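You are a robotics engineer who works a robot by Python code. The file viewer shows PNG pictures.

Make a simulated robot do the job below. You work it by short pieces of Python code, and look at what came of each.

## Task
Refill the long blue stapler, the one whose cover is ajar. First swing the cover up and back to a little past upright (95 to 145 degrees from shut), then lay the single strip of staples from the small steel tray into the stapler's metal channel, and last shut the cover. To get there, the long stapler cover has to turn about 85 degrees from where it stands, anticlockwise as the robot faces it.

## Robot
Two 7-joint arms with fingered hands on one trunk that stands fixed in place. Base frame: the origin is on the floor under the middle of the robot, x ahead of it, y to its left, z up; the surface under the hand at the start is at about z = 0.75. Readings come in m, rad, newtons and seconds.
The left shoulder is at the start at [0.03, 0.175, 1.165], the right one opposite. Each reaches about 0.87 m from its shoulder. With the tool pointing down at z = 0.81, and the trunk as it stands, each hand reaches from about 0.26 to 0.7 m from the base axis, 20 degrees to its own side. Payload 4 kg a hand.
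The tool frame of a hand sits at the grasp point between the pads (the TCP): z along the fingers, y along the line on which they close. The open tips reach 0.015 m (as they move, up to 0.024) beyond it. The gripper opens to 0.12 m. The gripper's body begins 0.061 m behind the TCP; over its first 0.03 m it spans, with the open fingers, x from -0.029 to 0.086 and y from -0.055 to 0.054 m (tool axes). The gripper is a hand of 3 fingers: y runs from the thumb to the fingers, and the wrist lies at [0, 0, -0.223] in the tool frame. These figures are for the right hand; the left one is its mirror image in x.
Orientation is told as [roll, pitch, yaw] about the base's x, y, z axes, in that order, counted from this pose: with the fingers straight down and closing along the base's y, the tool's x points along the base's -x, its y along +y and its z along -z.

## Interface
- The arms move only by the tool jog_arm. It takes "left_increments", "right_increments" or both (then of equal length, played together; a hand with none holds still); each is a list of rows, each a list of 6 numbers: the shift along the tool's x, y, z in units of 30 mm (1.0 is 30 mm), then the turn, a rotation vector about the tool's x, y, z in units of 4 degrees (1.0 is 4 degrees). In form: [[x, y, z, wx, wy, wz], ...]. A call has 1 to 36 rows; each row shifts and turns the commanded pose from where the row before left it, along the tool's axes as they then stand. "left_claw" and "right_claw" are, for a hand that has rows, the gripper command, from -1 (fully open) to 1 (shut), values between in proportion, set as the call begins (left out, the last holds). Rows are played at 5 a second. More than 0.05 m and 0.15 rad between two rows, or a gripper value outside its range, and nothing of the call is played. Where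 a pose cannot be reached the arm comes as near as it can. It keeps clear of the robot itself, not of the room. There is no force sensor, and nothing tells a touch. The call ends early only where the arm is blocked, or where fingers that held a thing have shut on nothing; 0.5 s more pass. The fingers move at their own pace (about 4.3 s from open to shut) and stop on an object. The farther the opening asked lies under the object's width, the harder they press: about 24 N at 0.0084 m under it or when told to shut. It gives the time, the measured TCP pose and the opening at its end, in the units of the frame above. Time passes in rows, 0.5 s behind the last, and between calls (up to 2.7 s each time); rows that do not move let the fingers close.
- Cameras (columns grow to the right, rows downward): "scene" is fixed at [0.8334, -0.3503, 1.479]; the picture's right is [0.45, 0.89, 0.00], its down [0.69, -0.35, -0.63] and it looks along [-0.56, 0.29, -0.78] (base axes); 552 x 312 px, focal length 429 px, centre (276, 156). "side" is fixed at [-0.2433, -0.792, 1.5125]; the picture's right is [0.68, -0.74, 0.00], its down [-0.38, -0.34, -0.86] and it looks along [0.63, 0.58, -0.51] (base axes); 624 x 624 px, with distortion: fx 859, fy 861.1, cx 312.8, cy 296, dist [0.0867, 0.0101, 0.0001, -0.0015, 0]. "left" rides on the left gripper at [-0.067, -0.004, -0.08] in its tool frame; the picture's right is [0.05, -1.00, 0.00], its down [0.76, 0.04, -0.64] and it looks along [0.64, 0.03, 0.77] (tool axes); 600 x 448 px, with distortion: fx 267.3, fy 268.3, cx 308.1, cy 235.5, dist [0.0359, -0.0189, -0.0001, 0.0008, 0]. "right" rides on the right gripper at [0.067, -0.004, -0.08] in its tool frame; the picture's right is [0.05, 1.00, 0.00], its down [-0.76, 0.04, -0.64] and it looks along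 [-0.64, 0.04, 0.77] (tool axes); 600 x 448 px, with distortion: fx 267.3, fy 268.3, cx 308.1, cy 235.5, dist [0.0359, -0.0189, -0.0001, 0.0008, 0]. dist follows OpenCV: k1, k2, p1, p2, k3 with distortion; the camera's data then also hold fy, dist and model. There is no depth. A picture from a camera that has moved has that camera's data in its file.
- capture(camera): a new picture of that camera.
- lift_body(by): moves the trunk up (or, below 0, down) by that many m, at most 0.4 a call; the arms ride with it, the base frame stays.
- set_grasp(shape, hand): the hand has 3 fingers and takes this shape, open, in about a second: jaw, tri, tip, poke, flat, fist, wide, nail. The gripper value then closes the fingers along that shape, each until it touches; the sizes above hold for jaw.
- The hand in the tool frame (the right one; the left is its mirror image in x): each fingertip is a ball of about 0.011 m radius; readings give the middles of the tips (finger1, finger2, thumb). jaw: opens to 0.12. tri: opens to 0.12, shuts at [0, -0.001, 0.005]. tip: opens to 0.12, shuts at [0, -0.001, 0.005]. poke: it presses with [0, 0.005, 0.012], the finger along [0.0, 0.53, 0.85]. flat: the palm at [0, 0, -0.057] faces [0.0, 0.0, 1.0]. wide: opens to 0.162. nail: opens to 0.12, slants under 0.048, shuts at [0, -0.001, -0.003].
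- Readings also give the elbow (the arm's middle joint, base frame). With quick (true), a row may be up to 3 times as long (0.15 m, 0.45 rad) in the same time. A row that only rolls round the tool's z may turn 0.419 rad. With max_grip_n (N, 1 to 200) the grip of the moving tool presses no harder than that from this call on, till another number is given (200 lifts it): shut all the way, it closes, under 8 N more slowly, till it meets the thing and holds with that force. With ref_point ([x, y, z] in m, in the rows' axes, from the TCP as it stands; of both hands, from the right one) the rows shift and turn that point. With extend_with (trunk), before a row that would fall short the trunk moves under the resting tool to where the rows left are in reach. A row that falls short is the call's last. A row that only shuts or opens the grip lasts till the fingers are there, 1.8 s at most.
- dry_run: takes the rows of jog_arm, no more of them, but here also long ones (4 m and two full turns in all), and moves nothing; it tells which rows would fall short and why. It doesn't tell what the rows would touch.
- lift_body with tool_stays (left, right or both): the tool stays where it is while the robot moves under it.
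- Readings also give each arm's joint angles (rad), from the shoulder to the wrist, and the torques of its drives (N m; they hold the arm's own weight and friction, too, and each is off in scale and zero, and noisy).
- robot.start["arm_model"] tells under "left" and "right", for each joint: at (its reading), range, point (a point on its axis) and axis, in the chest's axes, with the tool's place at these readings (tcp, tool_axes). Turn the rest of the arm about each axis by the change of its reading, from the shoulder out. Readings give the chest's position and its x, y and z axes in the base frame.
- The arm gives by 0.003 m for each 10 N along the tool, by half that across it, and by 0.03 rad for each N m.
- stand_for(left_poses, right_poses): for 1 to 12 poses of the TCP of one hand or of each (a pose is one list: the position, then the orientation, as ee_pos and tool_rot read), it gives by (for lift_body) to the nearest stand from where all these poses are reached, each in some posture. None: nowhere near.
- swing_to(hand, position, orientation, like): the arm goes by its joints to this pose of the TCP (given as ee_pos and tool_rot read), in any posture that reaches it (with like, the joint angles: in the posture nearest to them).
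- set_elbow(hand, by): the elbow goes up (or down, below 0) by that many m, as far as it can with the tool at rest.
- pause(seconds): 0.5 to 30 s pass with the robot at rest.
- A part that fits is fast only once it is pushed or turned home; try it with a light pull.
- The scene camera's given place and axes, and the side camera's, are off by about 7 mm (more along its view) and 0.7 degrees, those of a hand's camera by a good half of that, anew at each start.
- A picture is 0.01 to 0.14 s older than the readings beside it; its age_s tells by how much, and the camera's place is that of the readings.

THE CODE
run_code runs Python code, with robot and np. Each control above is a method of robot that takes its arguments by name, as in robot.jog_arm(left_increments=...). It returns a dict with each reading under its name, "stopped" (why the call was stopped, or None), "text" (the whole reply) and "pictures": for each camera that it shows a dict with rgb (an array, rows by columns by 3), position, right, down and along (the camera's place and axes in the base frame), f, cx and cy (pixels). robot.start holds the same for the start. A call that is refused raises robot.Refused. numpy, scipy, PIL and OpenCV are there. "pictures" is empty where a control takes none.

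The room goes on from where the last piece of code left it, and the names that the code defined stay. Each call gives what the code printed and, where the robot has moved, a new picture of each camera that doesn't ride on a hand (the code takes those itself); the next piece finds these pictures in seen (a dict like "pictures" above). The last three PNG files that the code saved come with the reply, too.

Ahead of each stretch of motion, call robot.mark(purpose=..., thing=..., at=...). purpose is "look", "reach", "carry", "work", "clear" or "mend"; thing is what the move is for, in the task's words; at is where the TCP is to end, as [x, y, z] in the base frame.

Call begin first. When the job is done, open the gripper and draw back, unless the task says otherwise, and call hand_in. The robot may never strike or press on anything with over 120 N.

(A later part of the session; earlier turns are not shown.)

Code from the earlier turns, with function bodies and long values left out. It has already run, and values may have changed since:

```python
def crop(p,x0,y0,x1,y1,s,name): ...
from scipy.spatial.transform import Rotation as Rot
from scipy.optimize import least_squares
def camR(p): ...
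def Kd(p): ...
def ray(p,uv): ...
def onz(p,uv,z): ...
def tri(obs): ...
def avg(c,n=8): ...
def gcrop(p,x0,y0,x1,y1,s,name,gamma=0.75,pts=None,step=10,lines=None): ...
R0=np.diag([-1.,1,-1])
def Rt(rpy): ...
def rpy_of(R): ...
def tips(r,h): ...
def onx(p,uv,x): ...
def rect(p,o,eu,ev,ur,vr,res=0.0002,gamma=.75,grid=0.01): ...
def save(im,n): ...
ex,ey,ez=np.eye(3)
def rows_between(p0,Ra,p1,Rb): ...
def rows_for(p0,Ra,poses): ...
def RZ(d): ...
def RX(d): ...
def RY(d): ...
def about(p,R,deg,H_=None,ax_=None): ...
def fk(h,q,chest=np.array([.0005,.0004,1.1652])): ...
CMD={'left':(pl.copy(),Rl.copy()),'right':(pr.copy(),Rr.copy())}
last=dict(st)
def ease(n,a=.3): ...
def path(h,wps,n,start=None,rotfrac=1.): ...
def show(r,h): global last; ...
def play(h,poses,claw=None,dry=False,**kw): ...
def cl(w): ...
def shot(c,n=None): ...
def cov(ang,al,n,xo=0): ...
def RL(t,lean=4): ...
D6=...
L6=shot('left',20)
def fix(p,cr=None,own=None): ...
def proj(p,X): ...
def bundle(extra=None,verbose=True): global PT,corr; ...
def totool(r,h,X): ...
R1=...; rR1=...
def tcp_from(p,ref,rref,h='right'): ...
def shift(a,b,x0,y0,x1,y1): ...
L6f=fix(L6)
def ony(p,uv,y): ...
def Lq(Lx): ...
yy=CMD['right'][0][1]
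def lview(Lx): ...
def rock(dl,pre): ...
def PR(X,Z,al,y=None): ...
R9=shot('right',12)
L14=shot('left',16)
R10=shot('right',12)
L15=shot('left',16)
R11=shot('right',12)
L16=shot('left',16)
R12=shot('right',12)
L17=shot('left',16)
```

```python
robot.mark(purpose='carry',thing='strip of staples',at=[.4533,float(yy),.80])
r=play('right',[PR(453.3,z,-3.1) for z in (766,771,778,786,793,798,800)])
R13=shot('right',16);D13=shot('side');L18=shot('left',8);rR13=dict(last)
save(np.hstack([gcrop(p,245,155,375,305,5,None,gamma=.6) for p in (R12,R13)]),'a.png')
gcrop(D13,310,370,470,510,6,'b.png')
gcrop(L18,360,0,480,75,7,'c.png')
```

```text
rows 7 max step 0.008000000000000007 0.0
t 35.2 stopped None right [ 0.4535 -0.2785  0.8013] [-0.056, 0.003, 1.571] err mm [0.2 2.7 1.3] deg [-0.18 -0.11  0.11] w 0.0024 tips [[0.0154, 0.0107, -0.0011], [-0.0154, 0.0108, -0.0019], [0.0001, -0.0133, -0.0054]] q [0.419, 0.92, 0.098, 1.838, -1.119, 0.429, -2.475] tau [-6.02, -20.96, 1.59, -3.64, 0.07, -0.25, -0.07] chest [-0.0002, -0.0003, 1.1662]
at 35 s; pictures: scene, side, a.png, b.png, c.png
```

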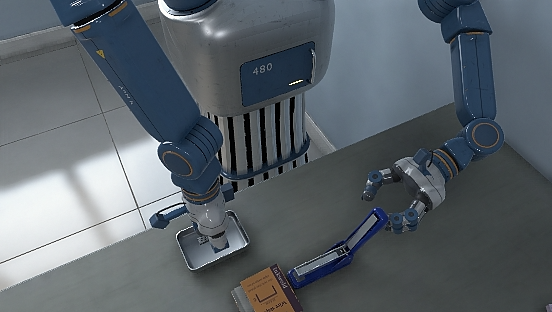

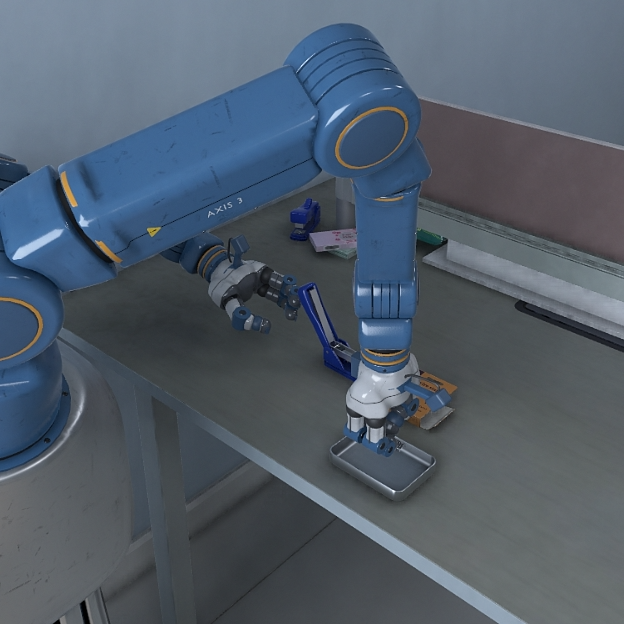

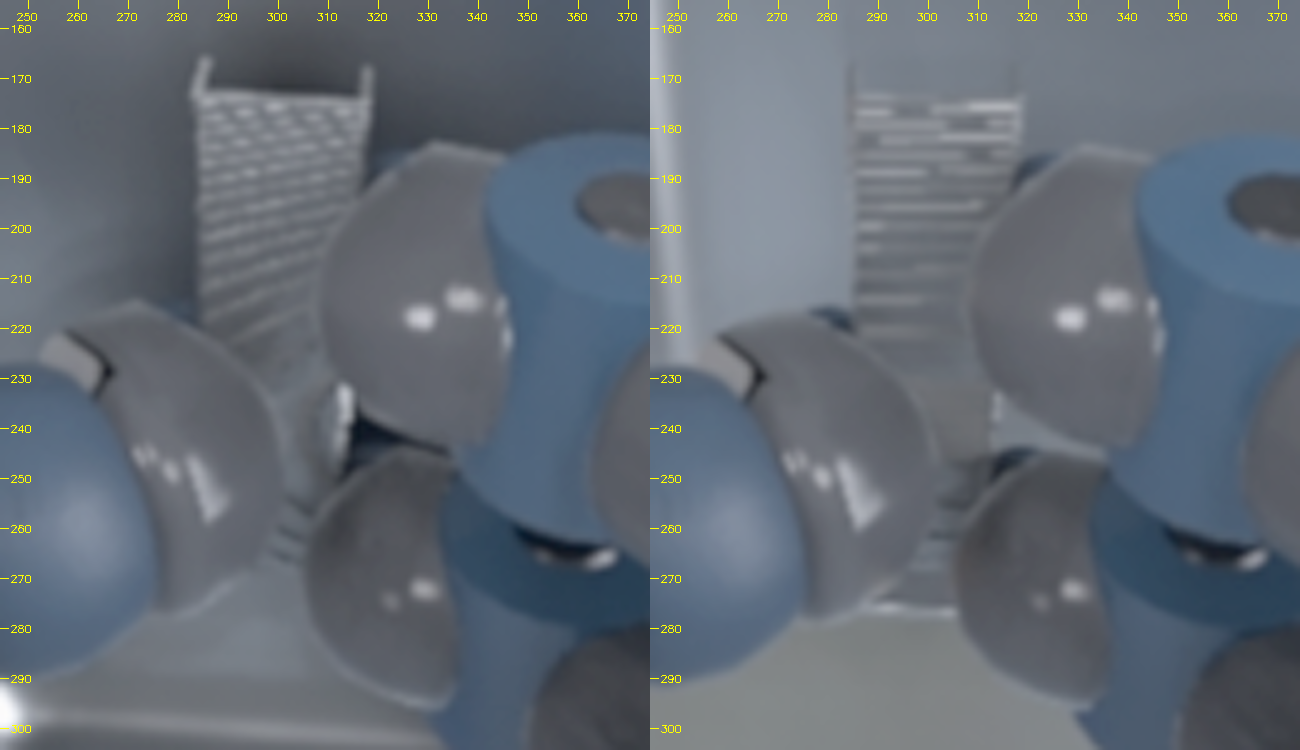

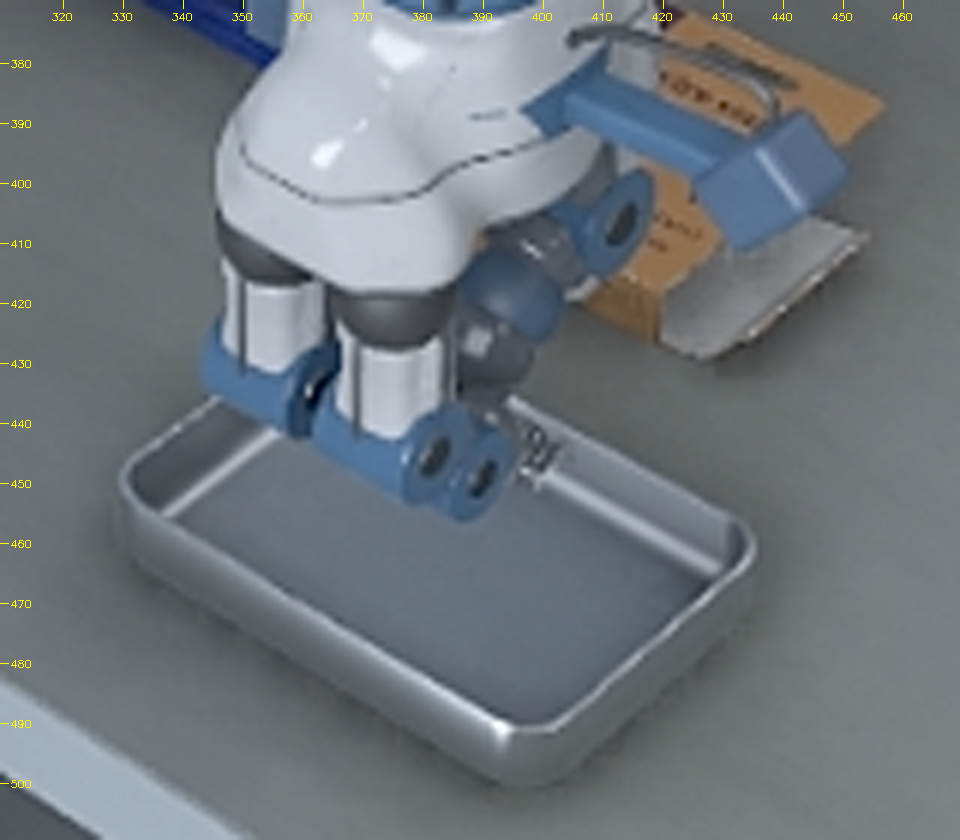

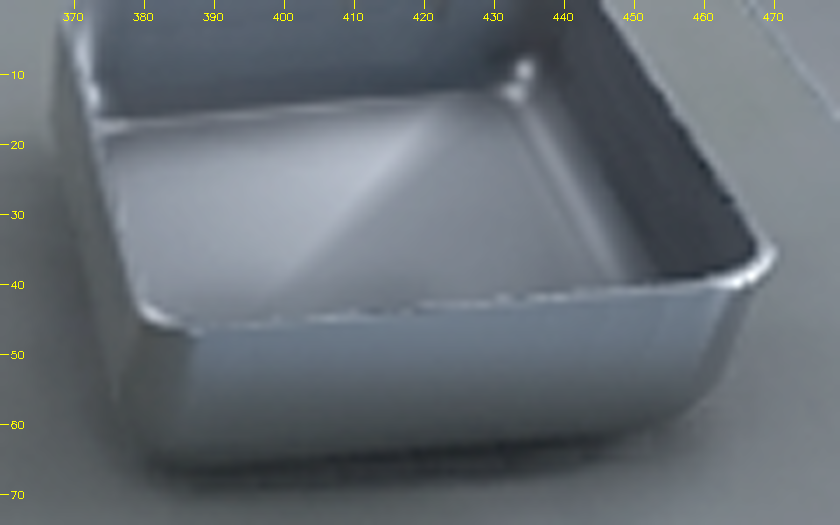

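```python
S13=shot('scene');L18=shot('left',16)
Sf,Df=fix(S13),fix(D6);q=Lq(L18)
save(np.hstack([rect(p,[0,0,.7845],ex,ey,(.56,.605),(-.19,-.07),res=.00015,grid=.005) for p in (Sf,Df,L6f,q)]),'a.png')
print(tri([(Df,(380.3,372.5)),(L6f,(289.5,62.3)),(Sf,(294,267.2))]),tri([(Df,(387.5,367.6)),(L6f,(270.5,63)),(Sf,(299.2,275.3))]))
```

```text
(array([ 0.5748, -0.1773,  0.7843]), [array([ 0. , -0.2]), array([0.6, 0. ]), array([0.1, 0.2])]) (array([ 0.5915, -0.1771,  0.7845]), [array([-0.2, -0.4]), array([0.1, 0.5]), array([-0.3,  0.1])])
at 35 s; pictures: a.png
```

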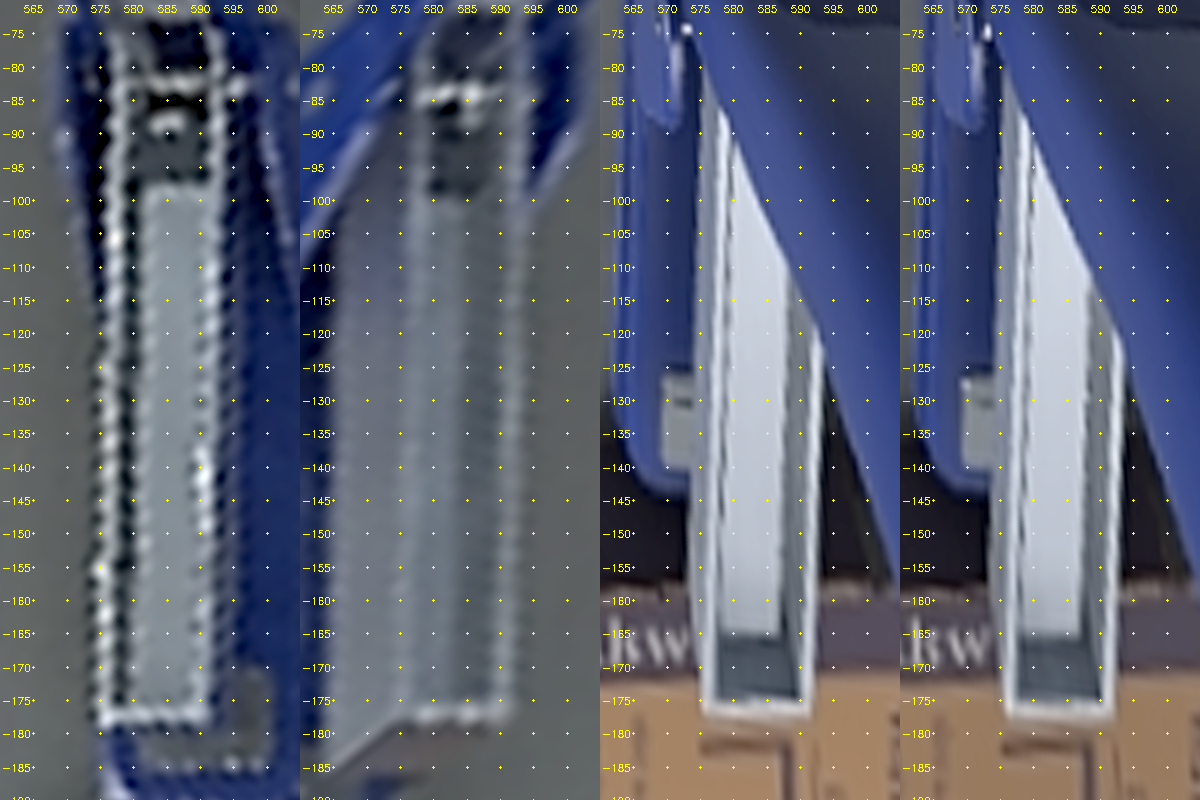

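```python
def RR(al,yaw,pitch=0): return RZ(yaw)@RX(pitch)@RY(al)@RZ(90)@R0
hv=np.array([.5812,-.1415,.8045]); Rh=RR(.5,-1.5)
ps=path('right',[(np.array([.50,-.232,.822]),RR(-1.8,-.6)),(np.array([.56,-.166,.82]),RR(0,-1.3)),(hv,Rh)],17)
d=play('right',ps,dry=True)
if 'every row' in d['text']:
    robot.mark(purpose='carry',thing='strip of staples',at=[.5812,-.1415,.794])
    r=play('right',ps)
    R14=shot('right',20);D14=shot('side');L19=shot('left',20);rR14=dict(last)
    gcrop(R14,235,90,385,330,5,'a.png',gamma=.7)
    gcrop(L19,225,20,335,130,9,'b.png',gamma=.7)
    gcrop(D14,310,280,430,400,8,'c.png')
```

```text
rows 17 max step 0.01683786654822902 0.006233803274785911
every row is in reach
right fingertips at the last pose, as now bent (base frame): [[0.569, -0.155, 0.807], [0.57, -0.125, 0.807], [0.594, -0.14, 0.811]]
rows 17 max step 0.01683786654822902 0.006233803274785911
t 38.7 stopped None right [ 0.5808 -0.1418  0.8055] [0.005, -0.001, 1.549] err mm [-0.4 -0.3  1. ] deg [ 0.05 -0.21  0.25] w 0.0018 tips [[0.0154, 0.0107, -0.0011], [-0.0155, 0.0109, -0.0002], [0.0001, -0.0133, -0.0054]] q [0.192, 1.267, 0.293, 1.199, -0.873, 0.869, -2.58] tau [-7.67, -23.51, 1.95, -6.21, 0.02, -0.22, -0.1] chest [-0.0001, -0.0003, 1.1662]
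at 39 s; pictures: scene, side, a.png, b.png, c.png
```

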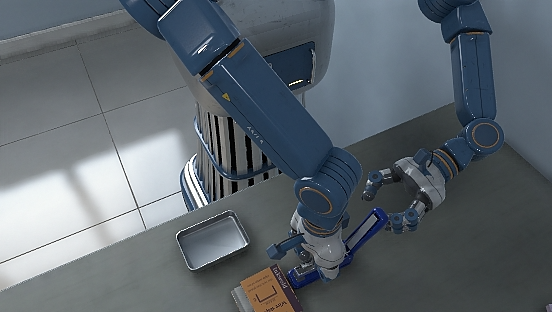

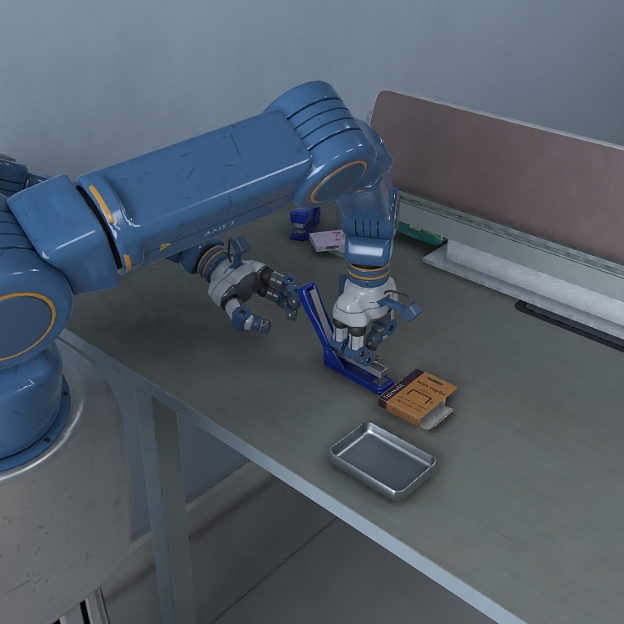

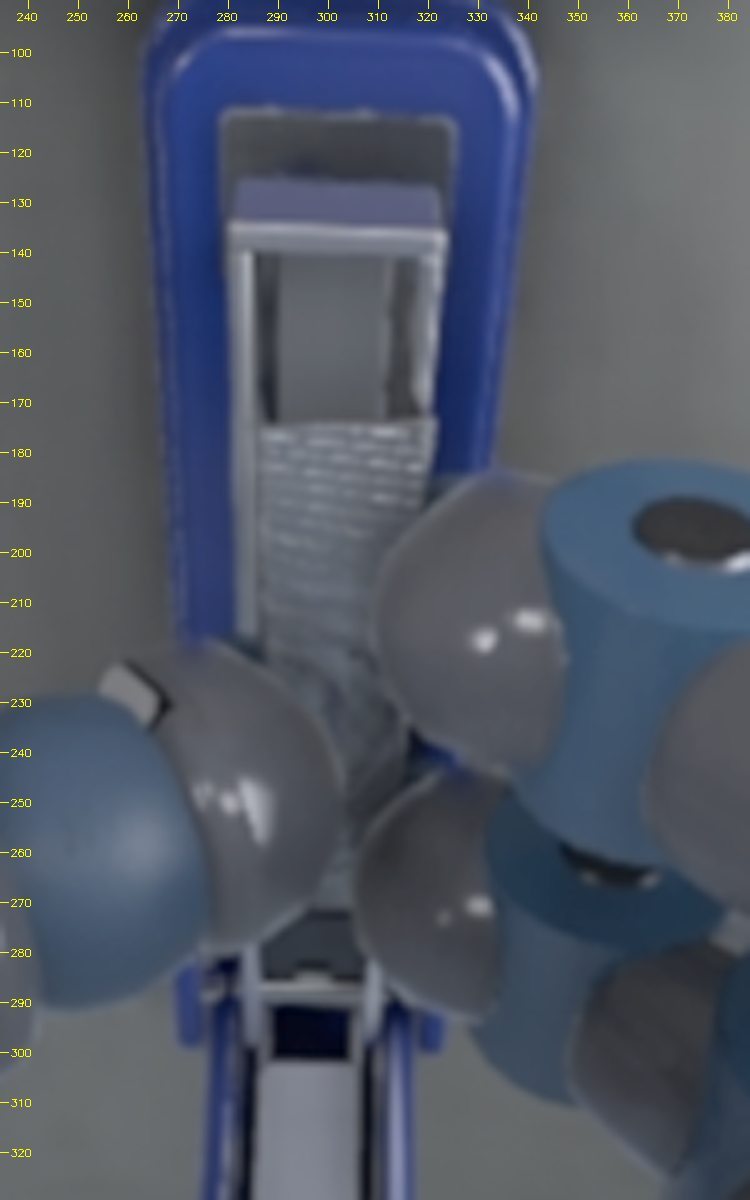

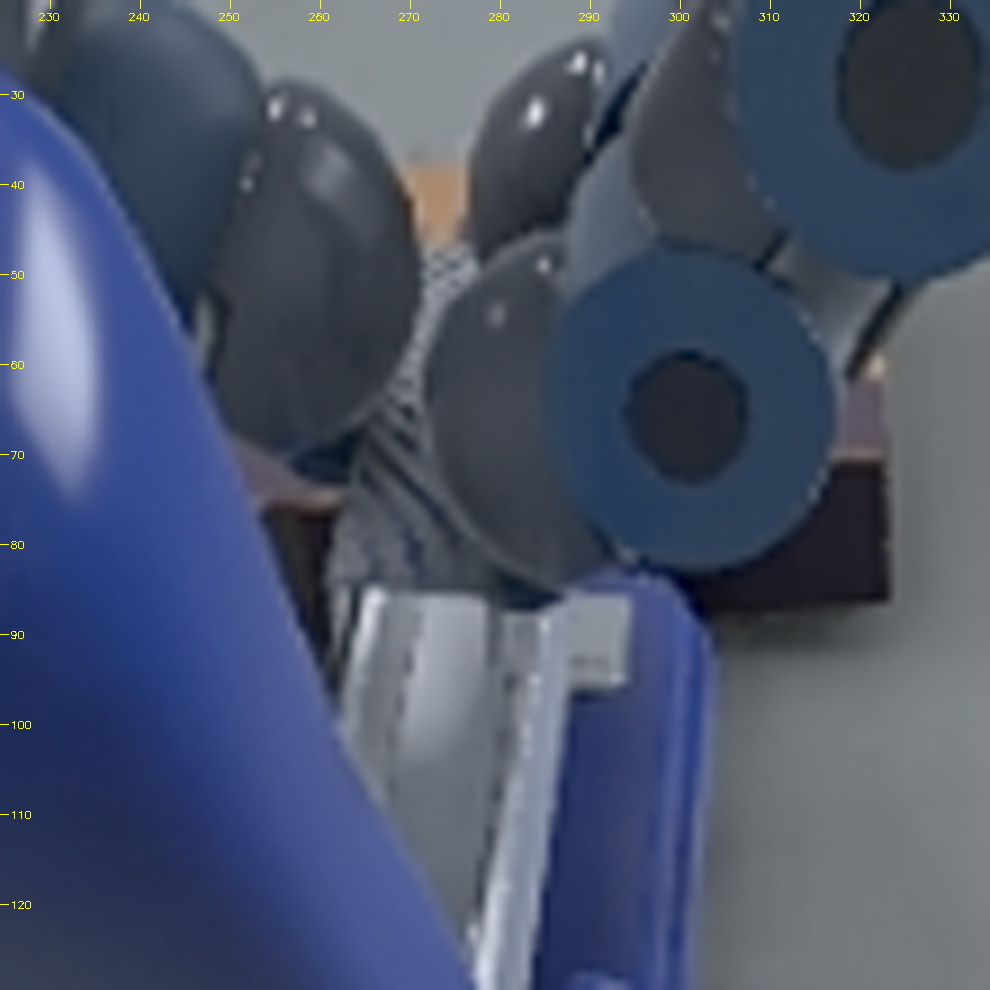

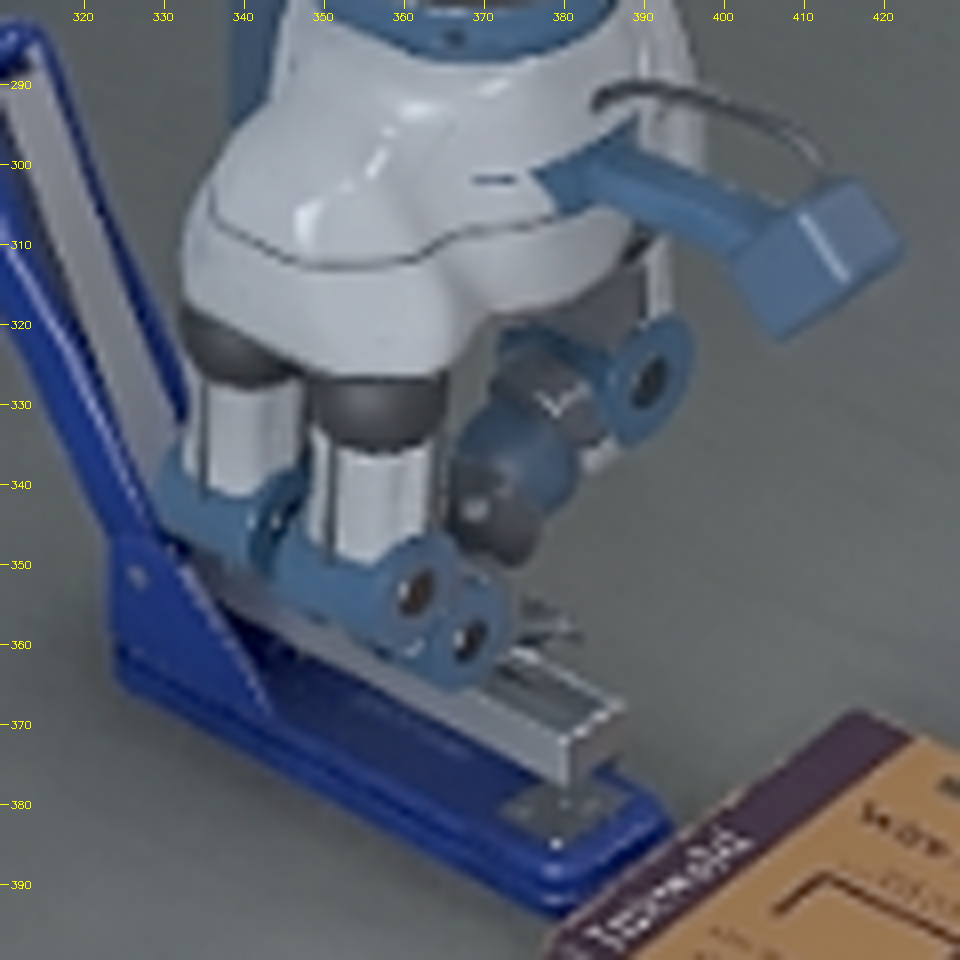

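```python
R14=shot('right',40);L19=shot('left',40)
def stretch(p,lo,hi):
    q=dict(p);q['rgb']=np.clip((p['rgb'].astype(float)-lo)/(hi-lo)*255,0,255).astype(np.uint8);return q
save(np.hstack([gcrop(stretch(R14,20,170),272,125,332,225,10,None,gamma=.9,step=5),gcrop(stretch(R14,10,150),272,210,332,310,10,None,gamma=.9,step=5)]),'a.png')
gcrop(stretch(L19,0,170),250,40,300,110,15,'b.png',gamma=.75,step=5)
R14f=fix(R14)
save(np.hstack([rect(stretch(R14f,10,170),[0,0,z],ex,ey,(.565,.602),(-.185,-.075),res=.0001,grid=.005,gamma=.9) for z in (.7845,.7925,.799)]),'c.png')
print(tcp_from(R14,R1,rR1)[0],R14f['position'])
```

```text
[ 0.5813 -0.1418  0.8058] [ 0.583  -0.2144  0.8886]
at 39 s; pictures: a.png, b.png, c.png
```

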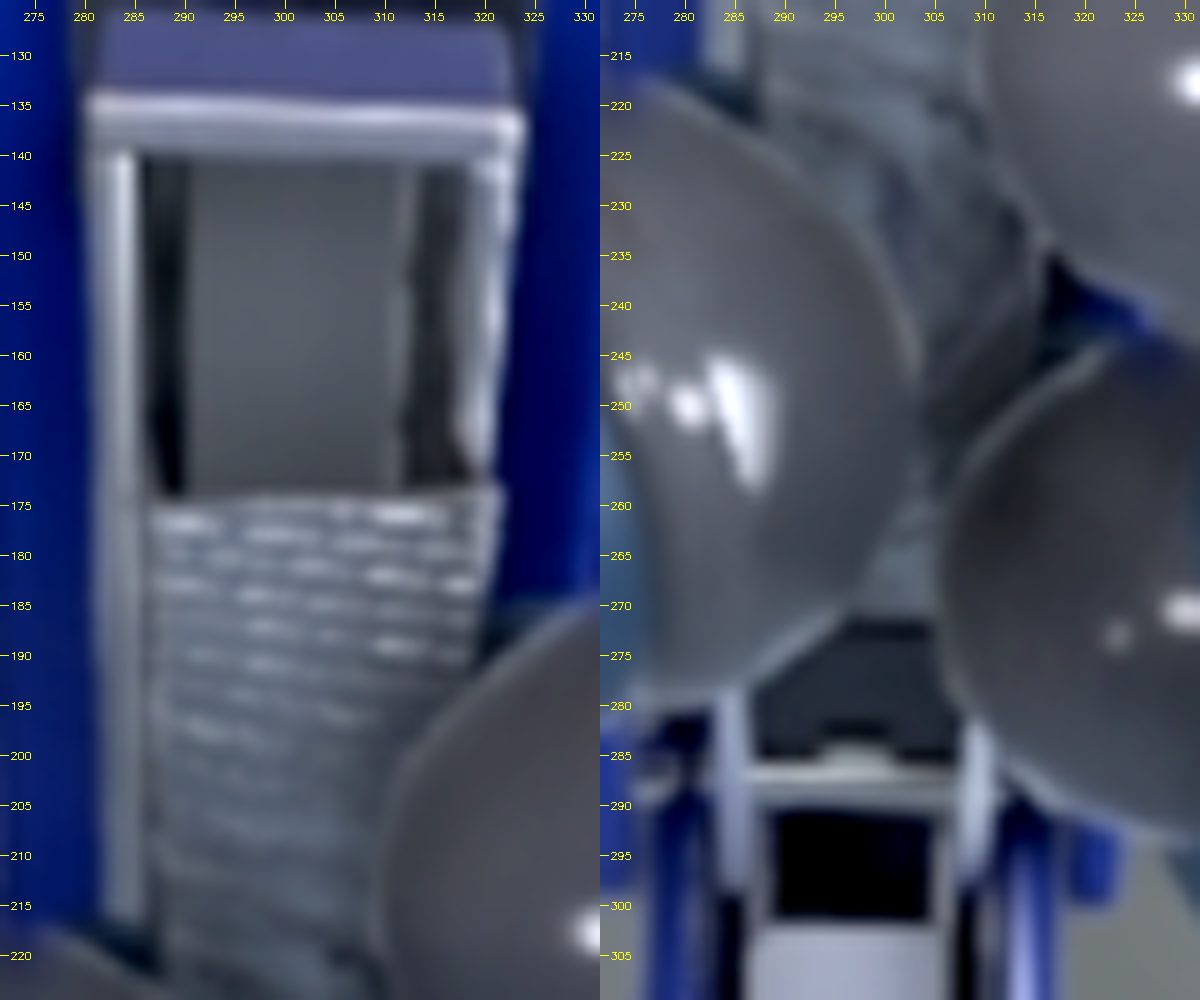

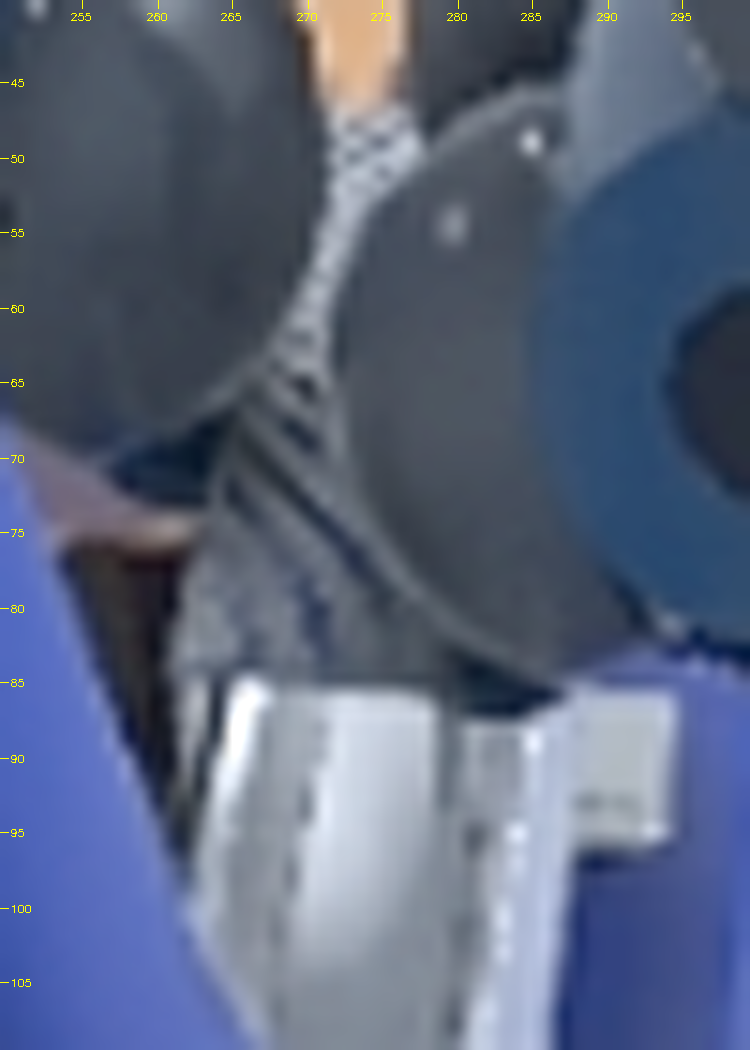

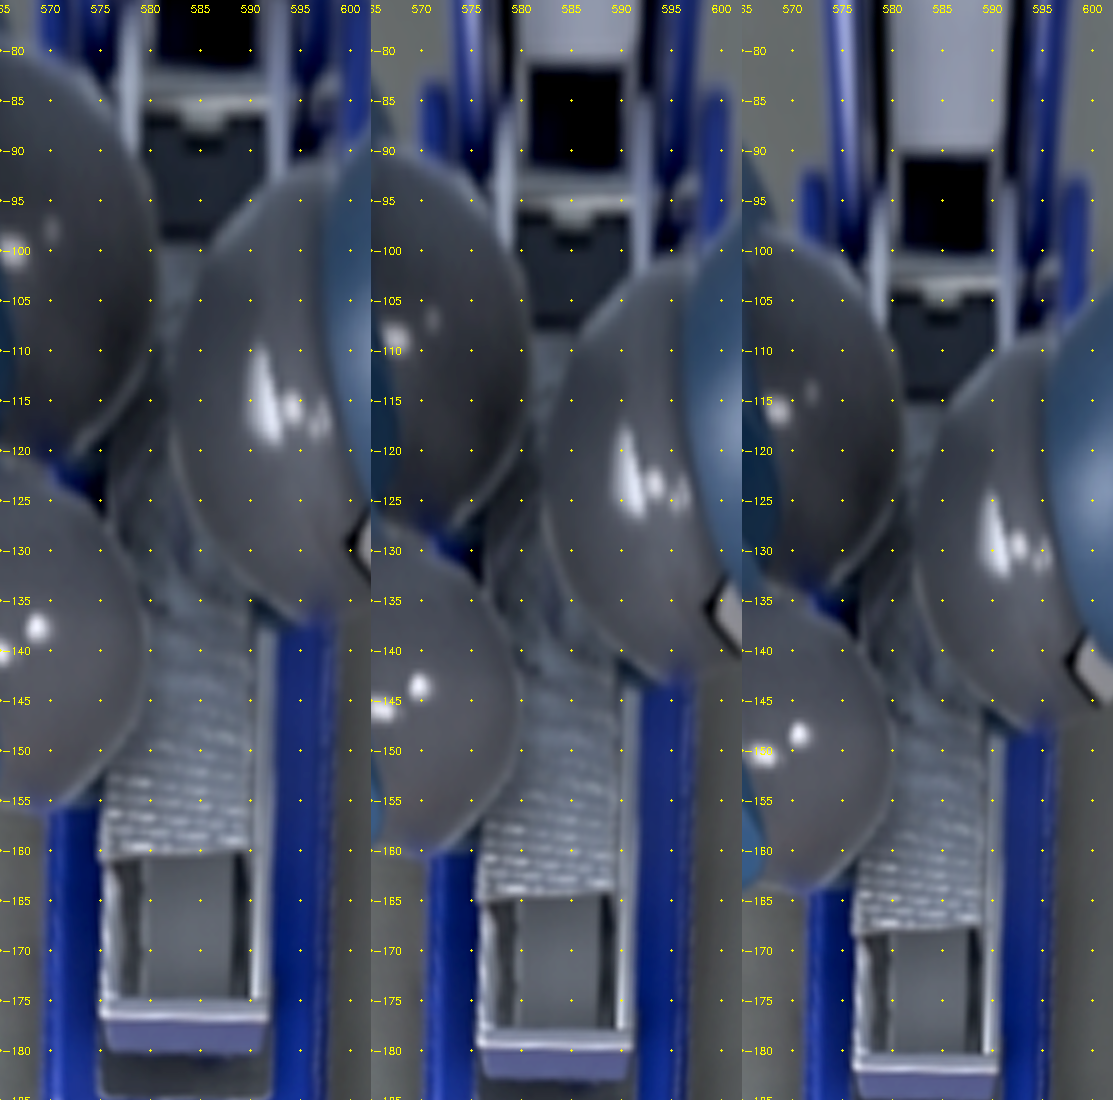

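```python
def dline(p,A,B,uv):
    o,v=ray(p,uv); n=np.cross(A-o,B-o); n/=np.linalg.norm(n); return 267*float(n@v)
def fitstrip(Rp,Lp,oR,oL,s0,show_=True):
    Rb,Lb=fix(Rp),Lq(Lp)
    def mv(p,c):
        q=dict(p);q['position']=p['position']+c[:3];q['right'],q['down'],q['along']=Rot.from_rotvec(c[3:]).as_matrix()@camR(p);return q
    def model(x):
        C=lambda a,b,c=0:x[:3]+RZ(x[3]*1e2)@np.array([a,b,c])
        Rs=Rot.from_euler('yxz',x[9:12]*1e2,degrees=True).as_matrix()
        S_=lambda a,b,c=0:x[6:9]+Rs@np.array([a*.0064,b*.0252,c*.0062])
        wo,wi=x[4],x[5]
        pts=dict(cf=C(wo,0),cn=C(-wo,0),ff=S_(1,-1),fn=S_(-1,-1),rf=S_(1,1),rn=S_(-1,1),ffb=S_(1,-1,-1),fnb=S_(-1,-1,-1),rfb=S_(1,1,-1),rnb=S_(-1,1,-1))
        ln=dict(fi=(C(wi,0),C(wi,.1)),ni=(C(-wi,0),C(-wi,.1)),fo=(C(wo,0),C(wo,.1)),no=(C(-wo,0),C(-wo,.1)),sn=(pts['fn'],pts['rn']),sf=(pts['ff'],pts['rf']),sr=(pts['rf'],pts['rn']),sfr=(pts['ff'],pts['fn']))
        return pts,ln,S_
    def res(x):
        pts,ln,_=model(x);r=[]
        for p,o in ((mv(Rb,x[12:18]),oR),(mv(Lb,x[18:24]),oL)):
            for k,uv,s in o:
                if k in pts: r+=list((proj(p,pts[k])[0]-uv)/s)
                else: r.append(dline(p,*ln[k],uv)/s)
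        r+=list(x[12:15]/.0007)+list(x[15:18]/.003)+list(x[18:21]/.0007)+list(x[21:24]/.003)+[(x[2]-.7845)/.001]
        return np.array(r)
    s=least_squares(res,np.r_[.5833,-.177,.7845,-.014,.0084,.0067,s0,0,0,0,np.zeros(12)],x_scale=.001,loss='soft_l1')
    x=s.x;pts,ln,S_=model(x);sd=np.sqrt(np.diag(np.linalg.inv(s.jac.T@s.jac)))
    print('chan',x[:3],'yaw',x[3]*100,'half widths',x[4:6]*1000,'rms',np.sqrt(np.mean(s.fun**2)))
    print('strip',x[6:9],'roll(y),pitch(x),yaw',x[9:12]*100,'+-',sd[9:12]*100)
    for k in ('ff','fn','rf','rn','ffb','fnb','rfb','rnb'): print(k,np.round(RZ(-x[3]*100)@(pts[k]-x[:3])*1000,2))
    ims=[]
    for p,box,sc in ((mv(Rb,x[12:18]),(262,125,342,300),6),(mv(Lb,x[18:24]),(245,40,305,115),14)):
        L_=[proj(p,np.linspace(*ln[k],8)) for k in ln]+[proj(p,[pts[k],pts[k+'b']]) for k in ('ff','fn','rf','rn')]
        ims.append(gcrop(stretch(p,0,170),*box,sc,None,lines=L_))
    save(np.hstack(ims),'fit.png')
    return x,S_
oR=[('cf',(280,133.7),.6),('cn',(323.8,135.7),.6)]+[('fi',u,.5) for u in [(285.3,141),(285.5,165),(285.7,200),(286.6,282)]]+[('ni',u,.5) for u in [(318.5,142),(317.3,160),(307.5,285)]]+[('fo',u,.5) for u in [(280.2,145),(281,175),(282,212),(283.2,282)]]+[('no',u,.5) for u in [(323.4,143),(321.4,168),(311,287)]]
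oR+=[('fn',(321.7,172.9),.5),('ff',(286.5,175),.6),('sn',(319.5,190),.6),('sn',(315.7,238),.5),('sn',(315.3,248),.6),('sf',(287,200),1),('sf',(287.5,218),.8),('sr',(300.5,271.2),.6)]
sb=shift(L6,L19,295,30,330,92) if False else None
def Lq(Lx):
    sb=shift(L6,Lx,370,35,475,75) if False else shift(L18,Lx,245,150,305,192)+shift(L6,L18,295,30,330,92)
    q=dict(L6f);q['rgb']=Lx['rgb'];q['cx']+=sb[0];q['cy']+=sb[1];q['sb']=sb;return q
sb=Lq(L19)['sb'];print(sb)
oL=[('rf',(261,84.3),.5),('rn',(280,85.7),.5),('sf',(263.3,73),.6),('sfr',(274,47),.6),('rfb',(261.7,92.5),1.),('rnb',(280,94),1.),('ni',(282.2,100),.6),('ni',(280.6,109),.6),('fo',(264.2,88),.6),('fo',(262.3,98),.6),('cn',np.array((289.5,62.3))+sb,.6),('cf',np.array((270.5,63))+sb,.6)]
x14,S14=fitstrip(R14,L19,oR,oL,[.5835,-.142,.799])
```

```text
[-0.3349 -1.3435]
chan [ 0.5834 -0.1771  0.7851] yaw -1.2366563494379346 half widths [8.3699 6.4431] rms 0.6915211999599644
strip [ 0.5829 -0.1426  0.7988] roll(y),pitch(x),yaw [-9.3957  0.2005 -1.0588] +- [2.0068 1.4218 0.3802]
ff [ 5.16  9.28 14.74]
fn [-7.47  9.25 12.65]
rf [ 5.01 59.68 14.91]
rn [-7.62 59.65 12.82]
ffb [6.17 9.31 8.62]
fnb [-6.45  9.28  6.53]
rfb [ 6.02 59.71  8.8 ]
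rnb [-6.61 59.68  6.71]
at 39 s; pictures: fit.png
```

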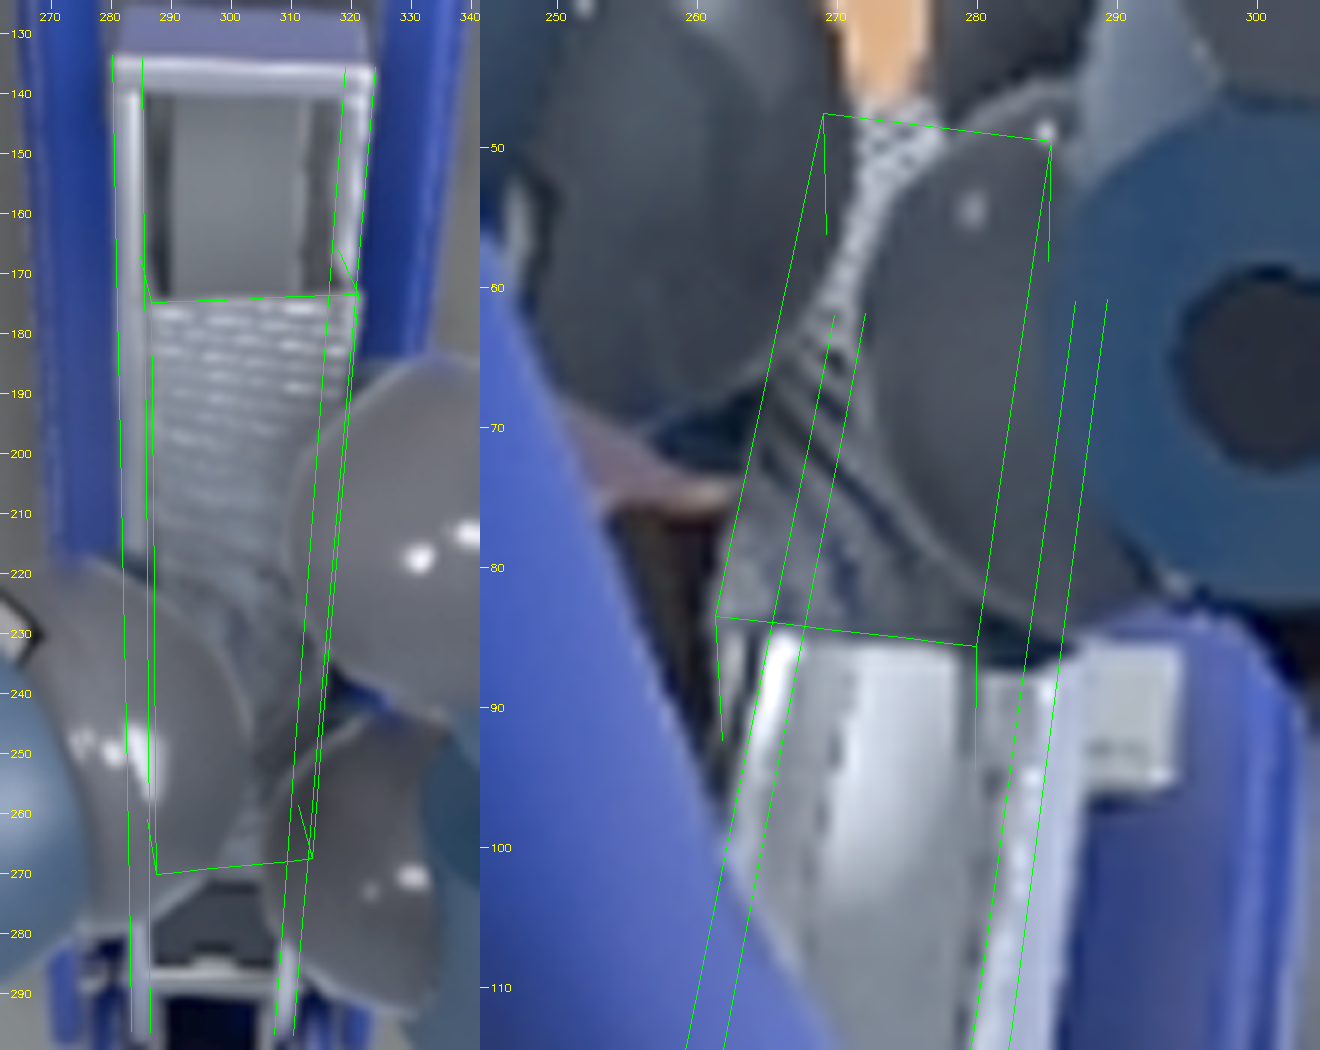

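```python
def adj(c,dp,roll=0,yaw=0,pitch=0):
    p,R=CMD['right'];Q=RZ(-1.3+yaw)@RX(pitch)@RY(roll)@RZ(1.3)
    return c+Q@(p-c)+np.array(dp),Q@R
c=S14(0,0,-.5)-np.array([0,0,.0012])
t=adj(c,[.0007,.0005,-.0057],roll=7.8,yaw=-.15);print(t[0])
robot.mark(purpose='carry',thing='strip of staples',at=(t[0]-[0,0,.004]).tolist())
r=play('right',path('right',[t],6))
def look():
    Rx=shot('right',30);Lx=shot('left',30)
    save(np.hstack([gcrop(stretch(Rx,20,170),272,125,332,225,10,None,gamma=.9,step=5),gcrop(stretch(Rx,10,150),272,210,332,310,10,None,gamma=.9,step=5)]),'a.png')
    gcrop(stretch(Lx,0,190),248,45,303,120,14,'b.png',gamma=.75,step=5)
    print(tcp_from(Rx,R1,rR1)[0],fix(Rx)['position'])
    return Rx,Lx
R15,L20=look();rR15=dict(last)
save(np.hstack([rect(stretch(fix(R15),10,170),[0,0,z],ex,ey,(.565,.602),(-.185,-.075),res=.0001,grid=.005,gamma=.9) for z in (.785,.793)]),'c.png')
```

```text
[ 0.5833 -0.141   0.799 ]
rows 6 max step 0.0013936733908263429 0.032248613715242
t 40.3 stopped None right [ 0.5828 -0.1386  0.8003] [0.146, -0.002, 1.55] err mm [-0.5  2.4  1.3] deg [0.14 0.06 0.46] w 0.0018 tips [[0.0154, 0.0107, -0.0011], [-0.0148, 0.0106, -0.0012], [0.0001, -0.0133, -0.0054]] q [0.18, 1.393, 0.339, 0.942, -0.787, 1.107, -2.723] tau [-6.7, -24.49, 2.43, -5.2, 0.23, -0.08, -0.15] chest [-0.0002, -0.0003, 1.1662]
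[ 0.5831 -0.1395  0.8002] [ 0.5964 -0.2125  0.8815]
at 40 s; pictures: scene, side, a.png, b.png, c.png
```

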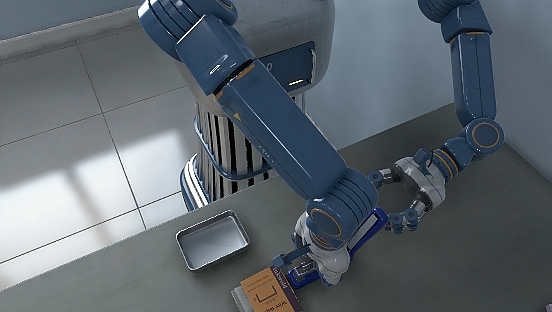

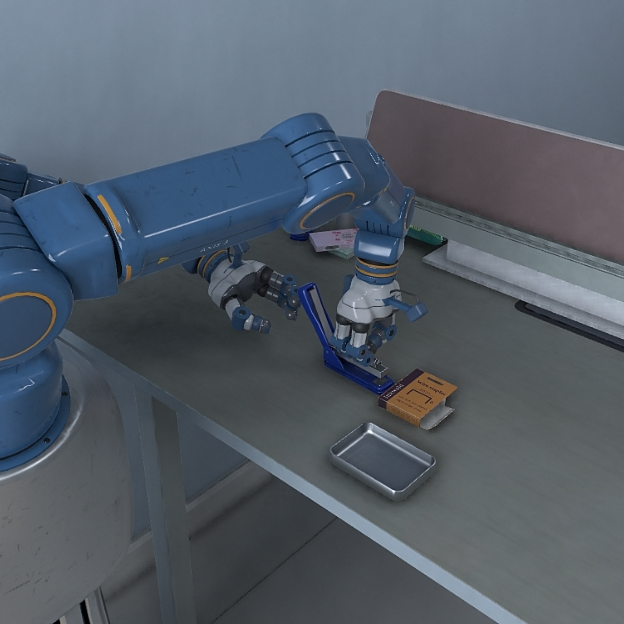

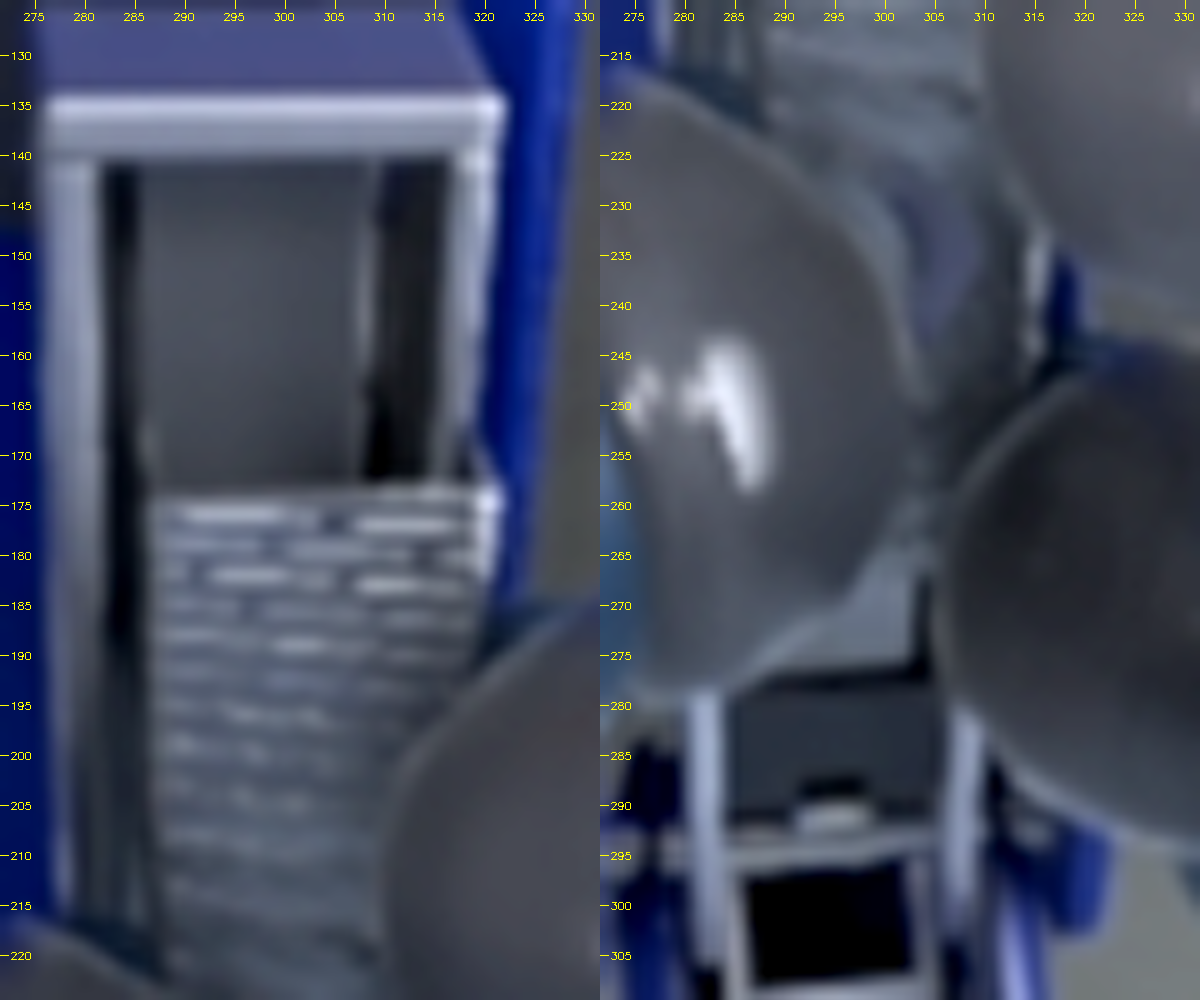

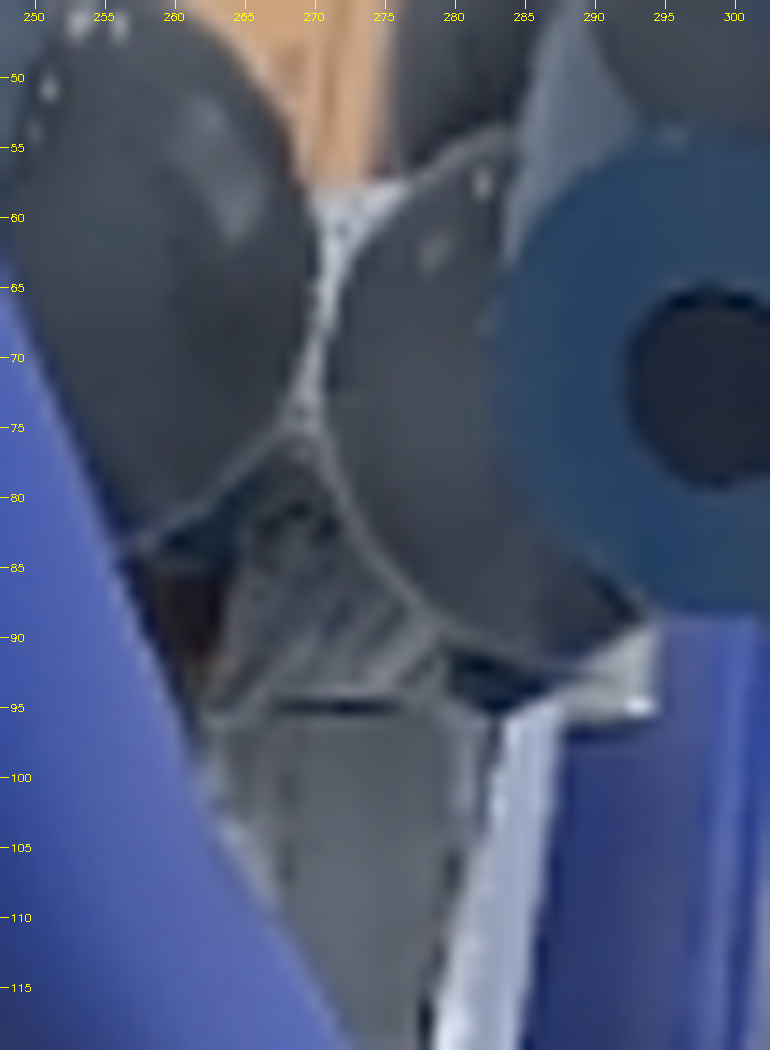

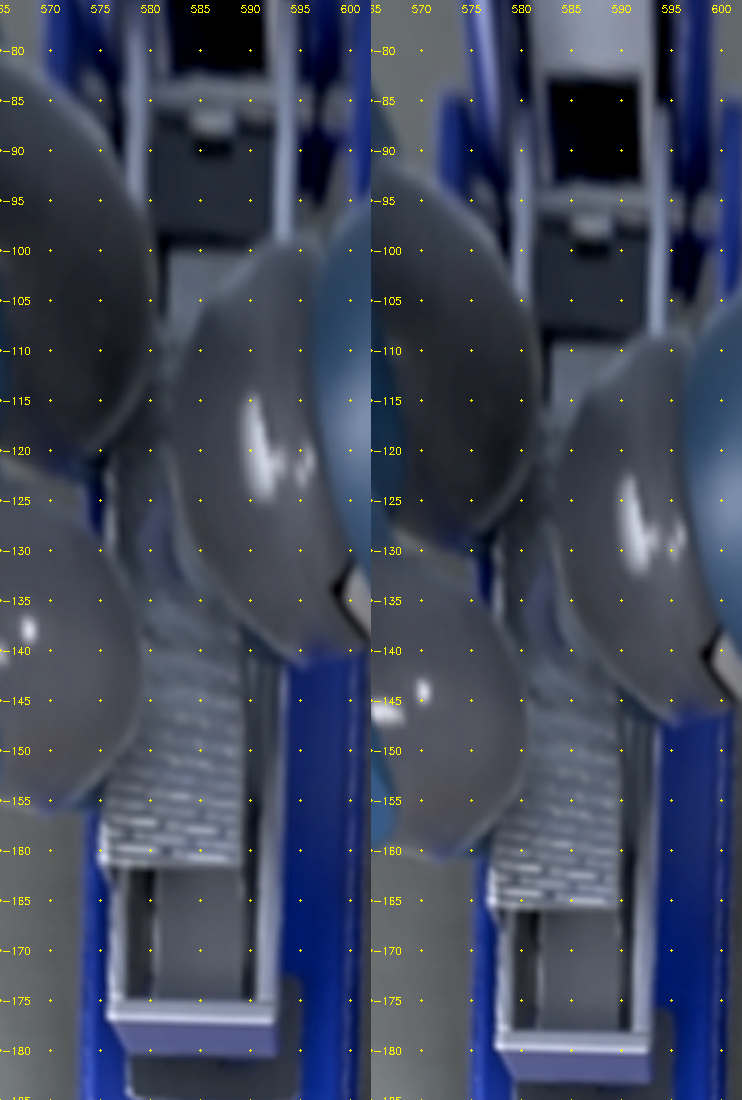

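```python
oS=[('fn',(321.6,172.9),.5),('ff',(286.4,174.6),.5),('sn',(319.5,190),.6),('sn',(315.7,238),.5),('sn',(315.3,246),.6),('sf',(286.7,195),.6),('sf',(287.6,215),.6),('sr',(303,266.7),.8),('ffb',(285.5,167),.8),('fnb',(319.3,165.5),1.2)]
oR=[('cf',(275.6,134),.6),('cn',(322,133.8),.6)]+[('fi',u,.5) for u in [(281.2,143),(281.5,165),(281.7,182),(284,283),(284.2,300)]]+[('ni',u,.5) for u in [(316.8,143),(315.7,160),(306.2,284),(305.2,300)]]+[('fo',u,.5) for u in [(275.8,150),(276.2,175),(277.3,210),(280.4,283),(280.8,300)]]+[('no',u,.5) for u in [(321.3,145),(319.8,162),(309.6,288),(308.6,300)]]+oS
sb=Lq(L20)['sb'];print(sb)
oL=[('rf',(261.7,94.8),.9),('rn',(280.7,93.7),.9),('sf',(263.3,87),.6),('sfr',(272,57.7),.6),('sr',(271,94.2),.6),('rnb',(281.3,102.5),1.),('ni',(282.7,100),.6),('ni',(280.6,109),.6),('ni',(278.7,117),.6),('cn',np.array((289.5,62.3))+sb,.6),('cf',np.array((270.5,63))+sb,.6)]
x15,S15=fitstrip(R15,L20,oR,oL,[.5835,-.141,.793])
```

```text
[-0.4686 -1.1533]
chan [ 0.5839 -0.177   0.7845] yaw -1.298624954118532 half widths [8.5356 6.5979] rms 0.5443634993433066
strip [ 0.5835 -0.1405  0.7931] roll(y),pitch(x),yaw [-0.5149 -0.3411 -1.0971] +- [1.7097 0.7296 0.3941]
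ff [ 5.34 11.29  8.78]
fn [-7.46 11.25  8.66]
rf [ 5.16 61.69  8.48]
rn [-7.64 61.64  8.36]
ffb [ 5.39 11.25  2.58]
fnb [-7.41 11.21  2.46]
rfb [ 5.21 61.65  2.28]
rnb [-7.59 61.61  2.16]
at 40 s; pictures: fit.png
```

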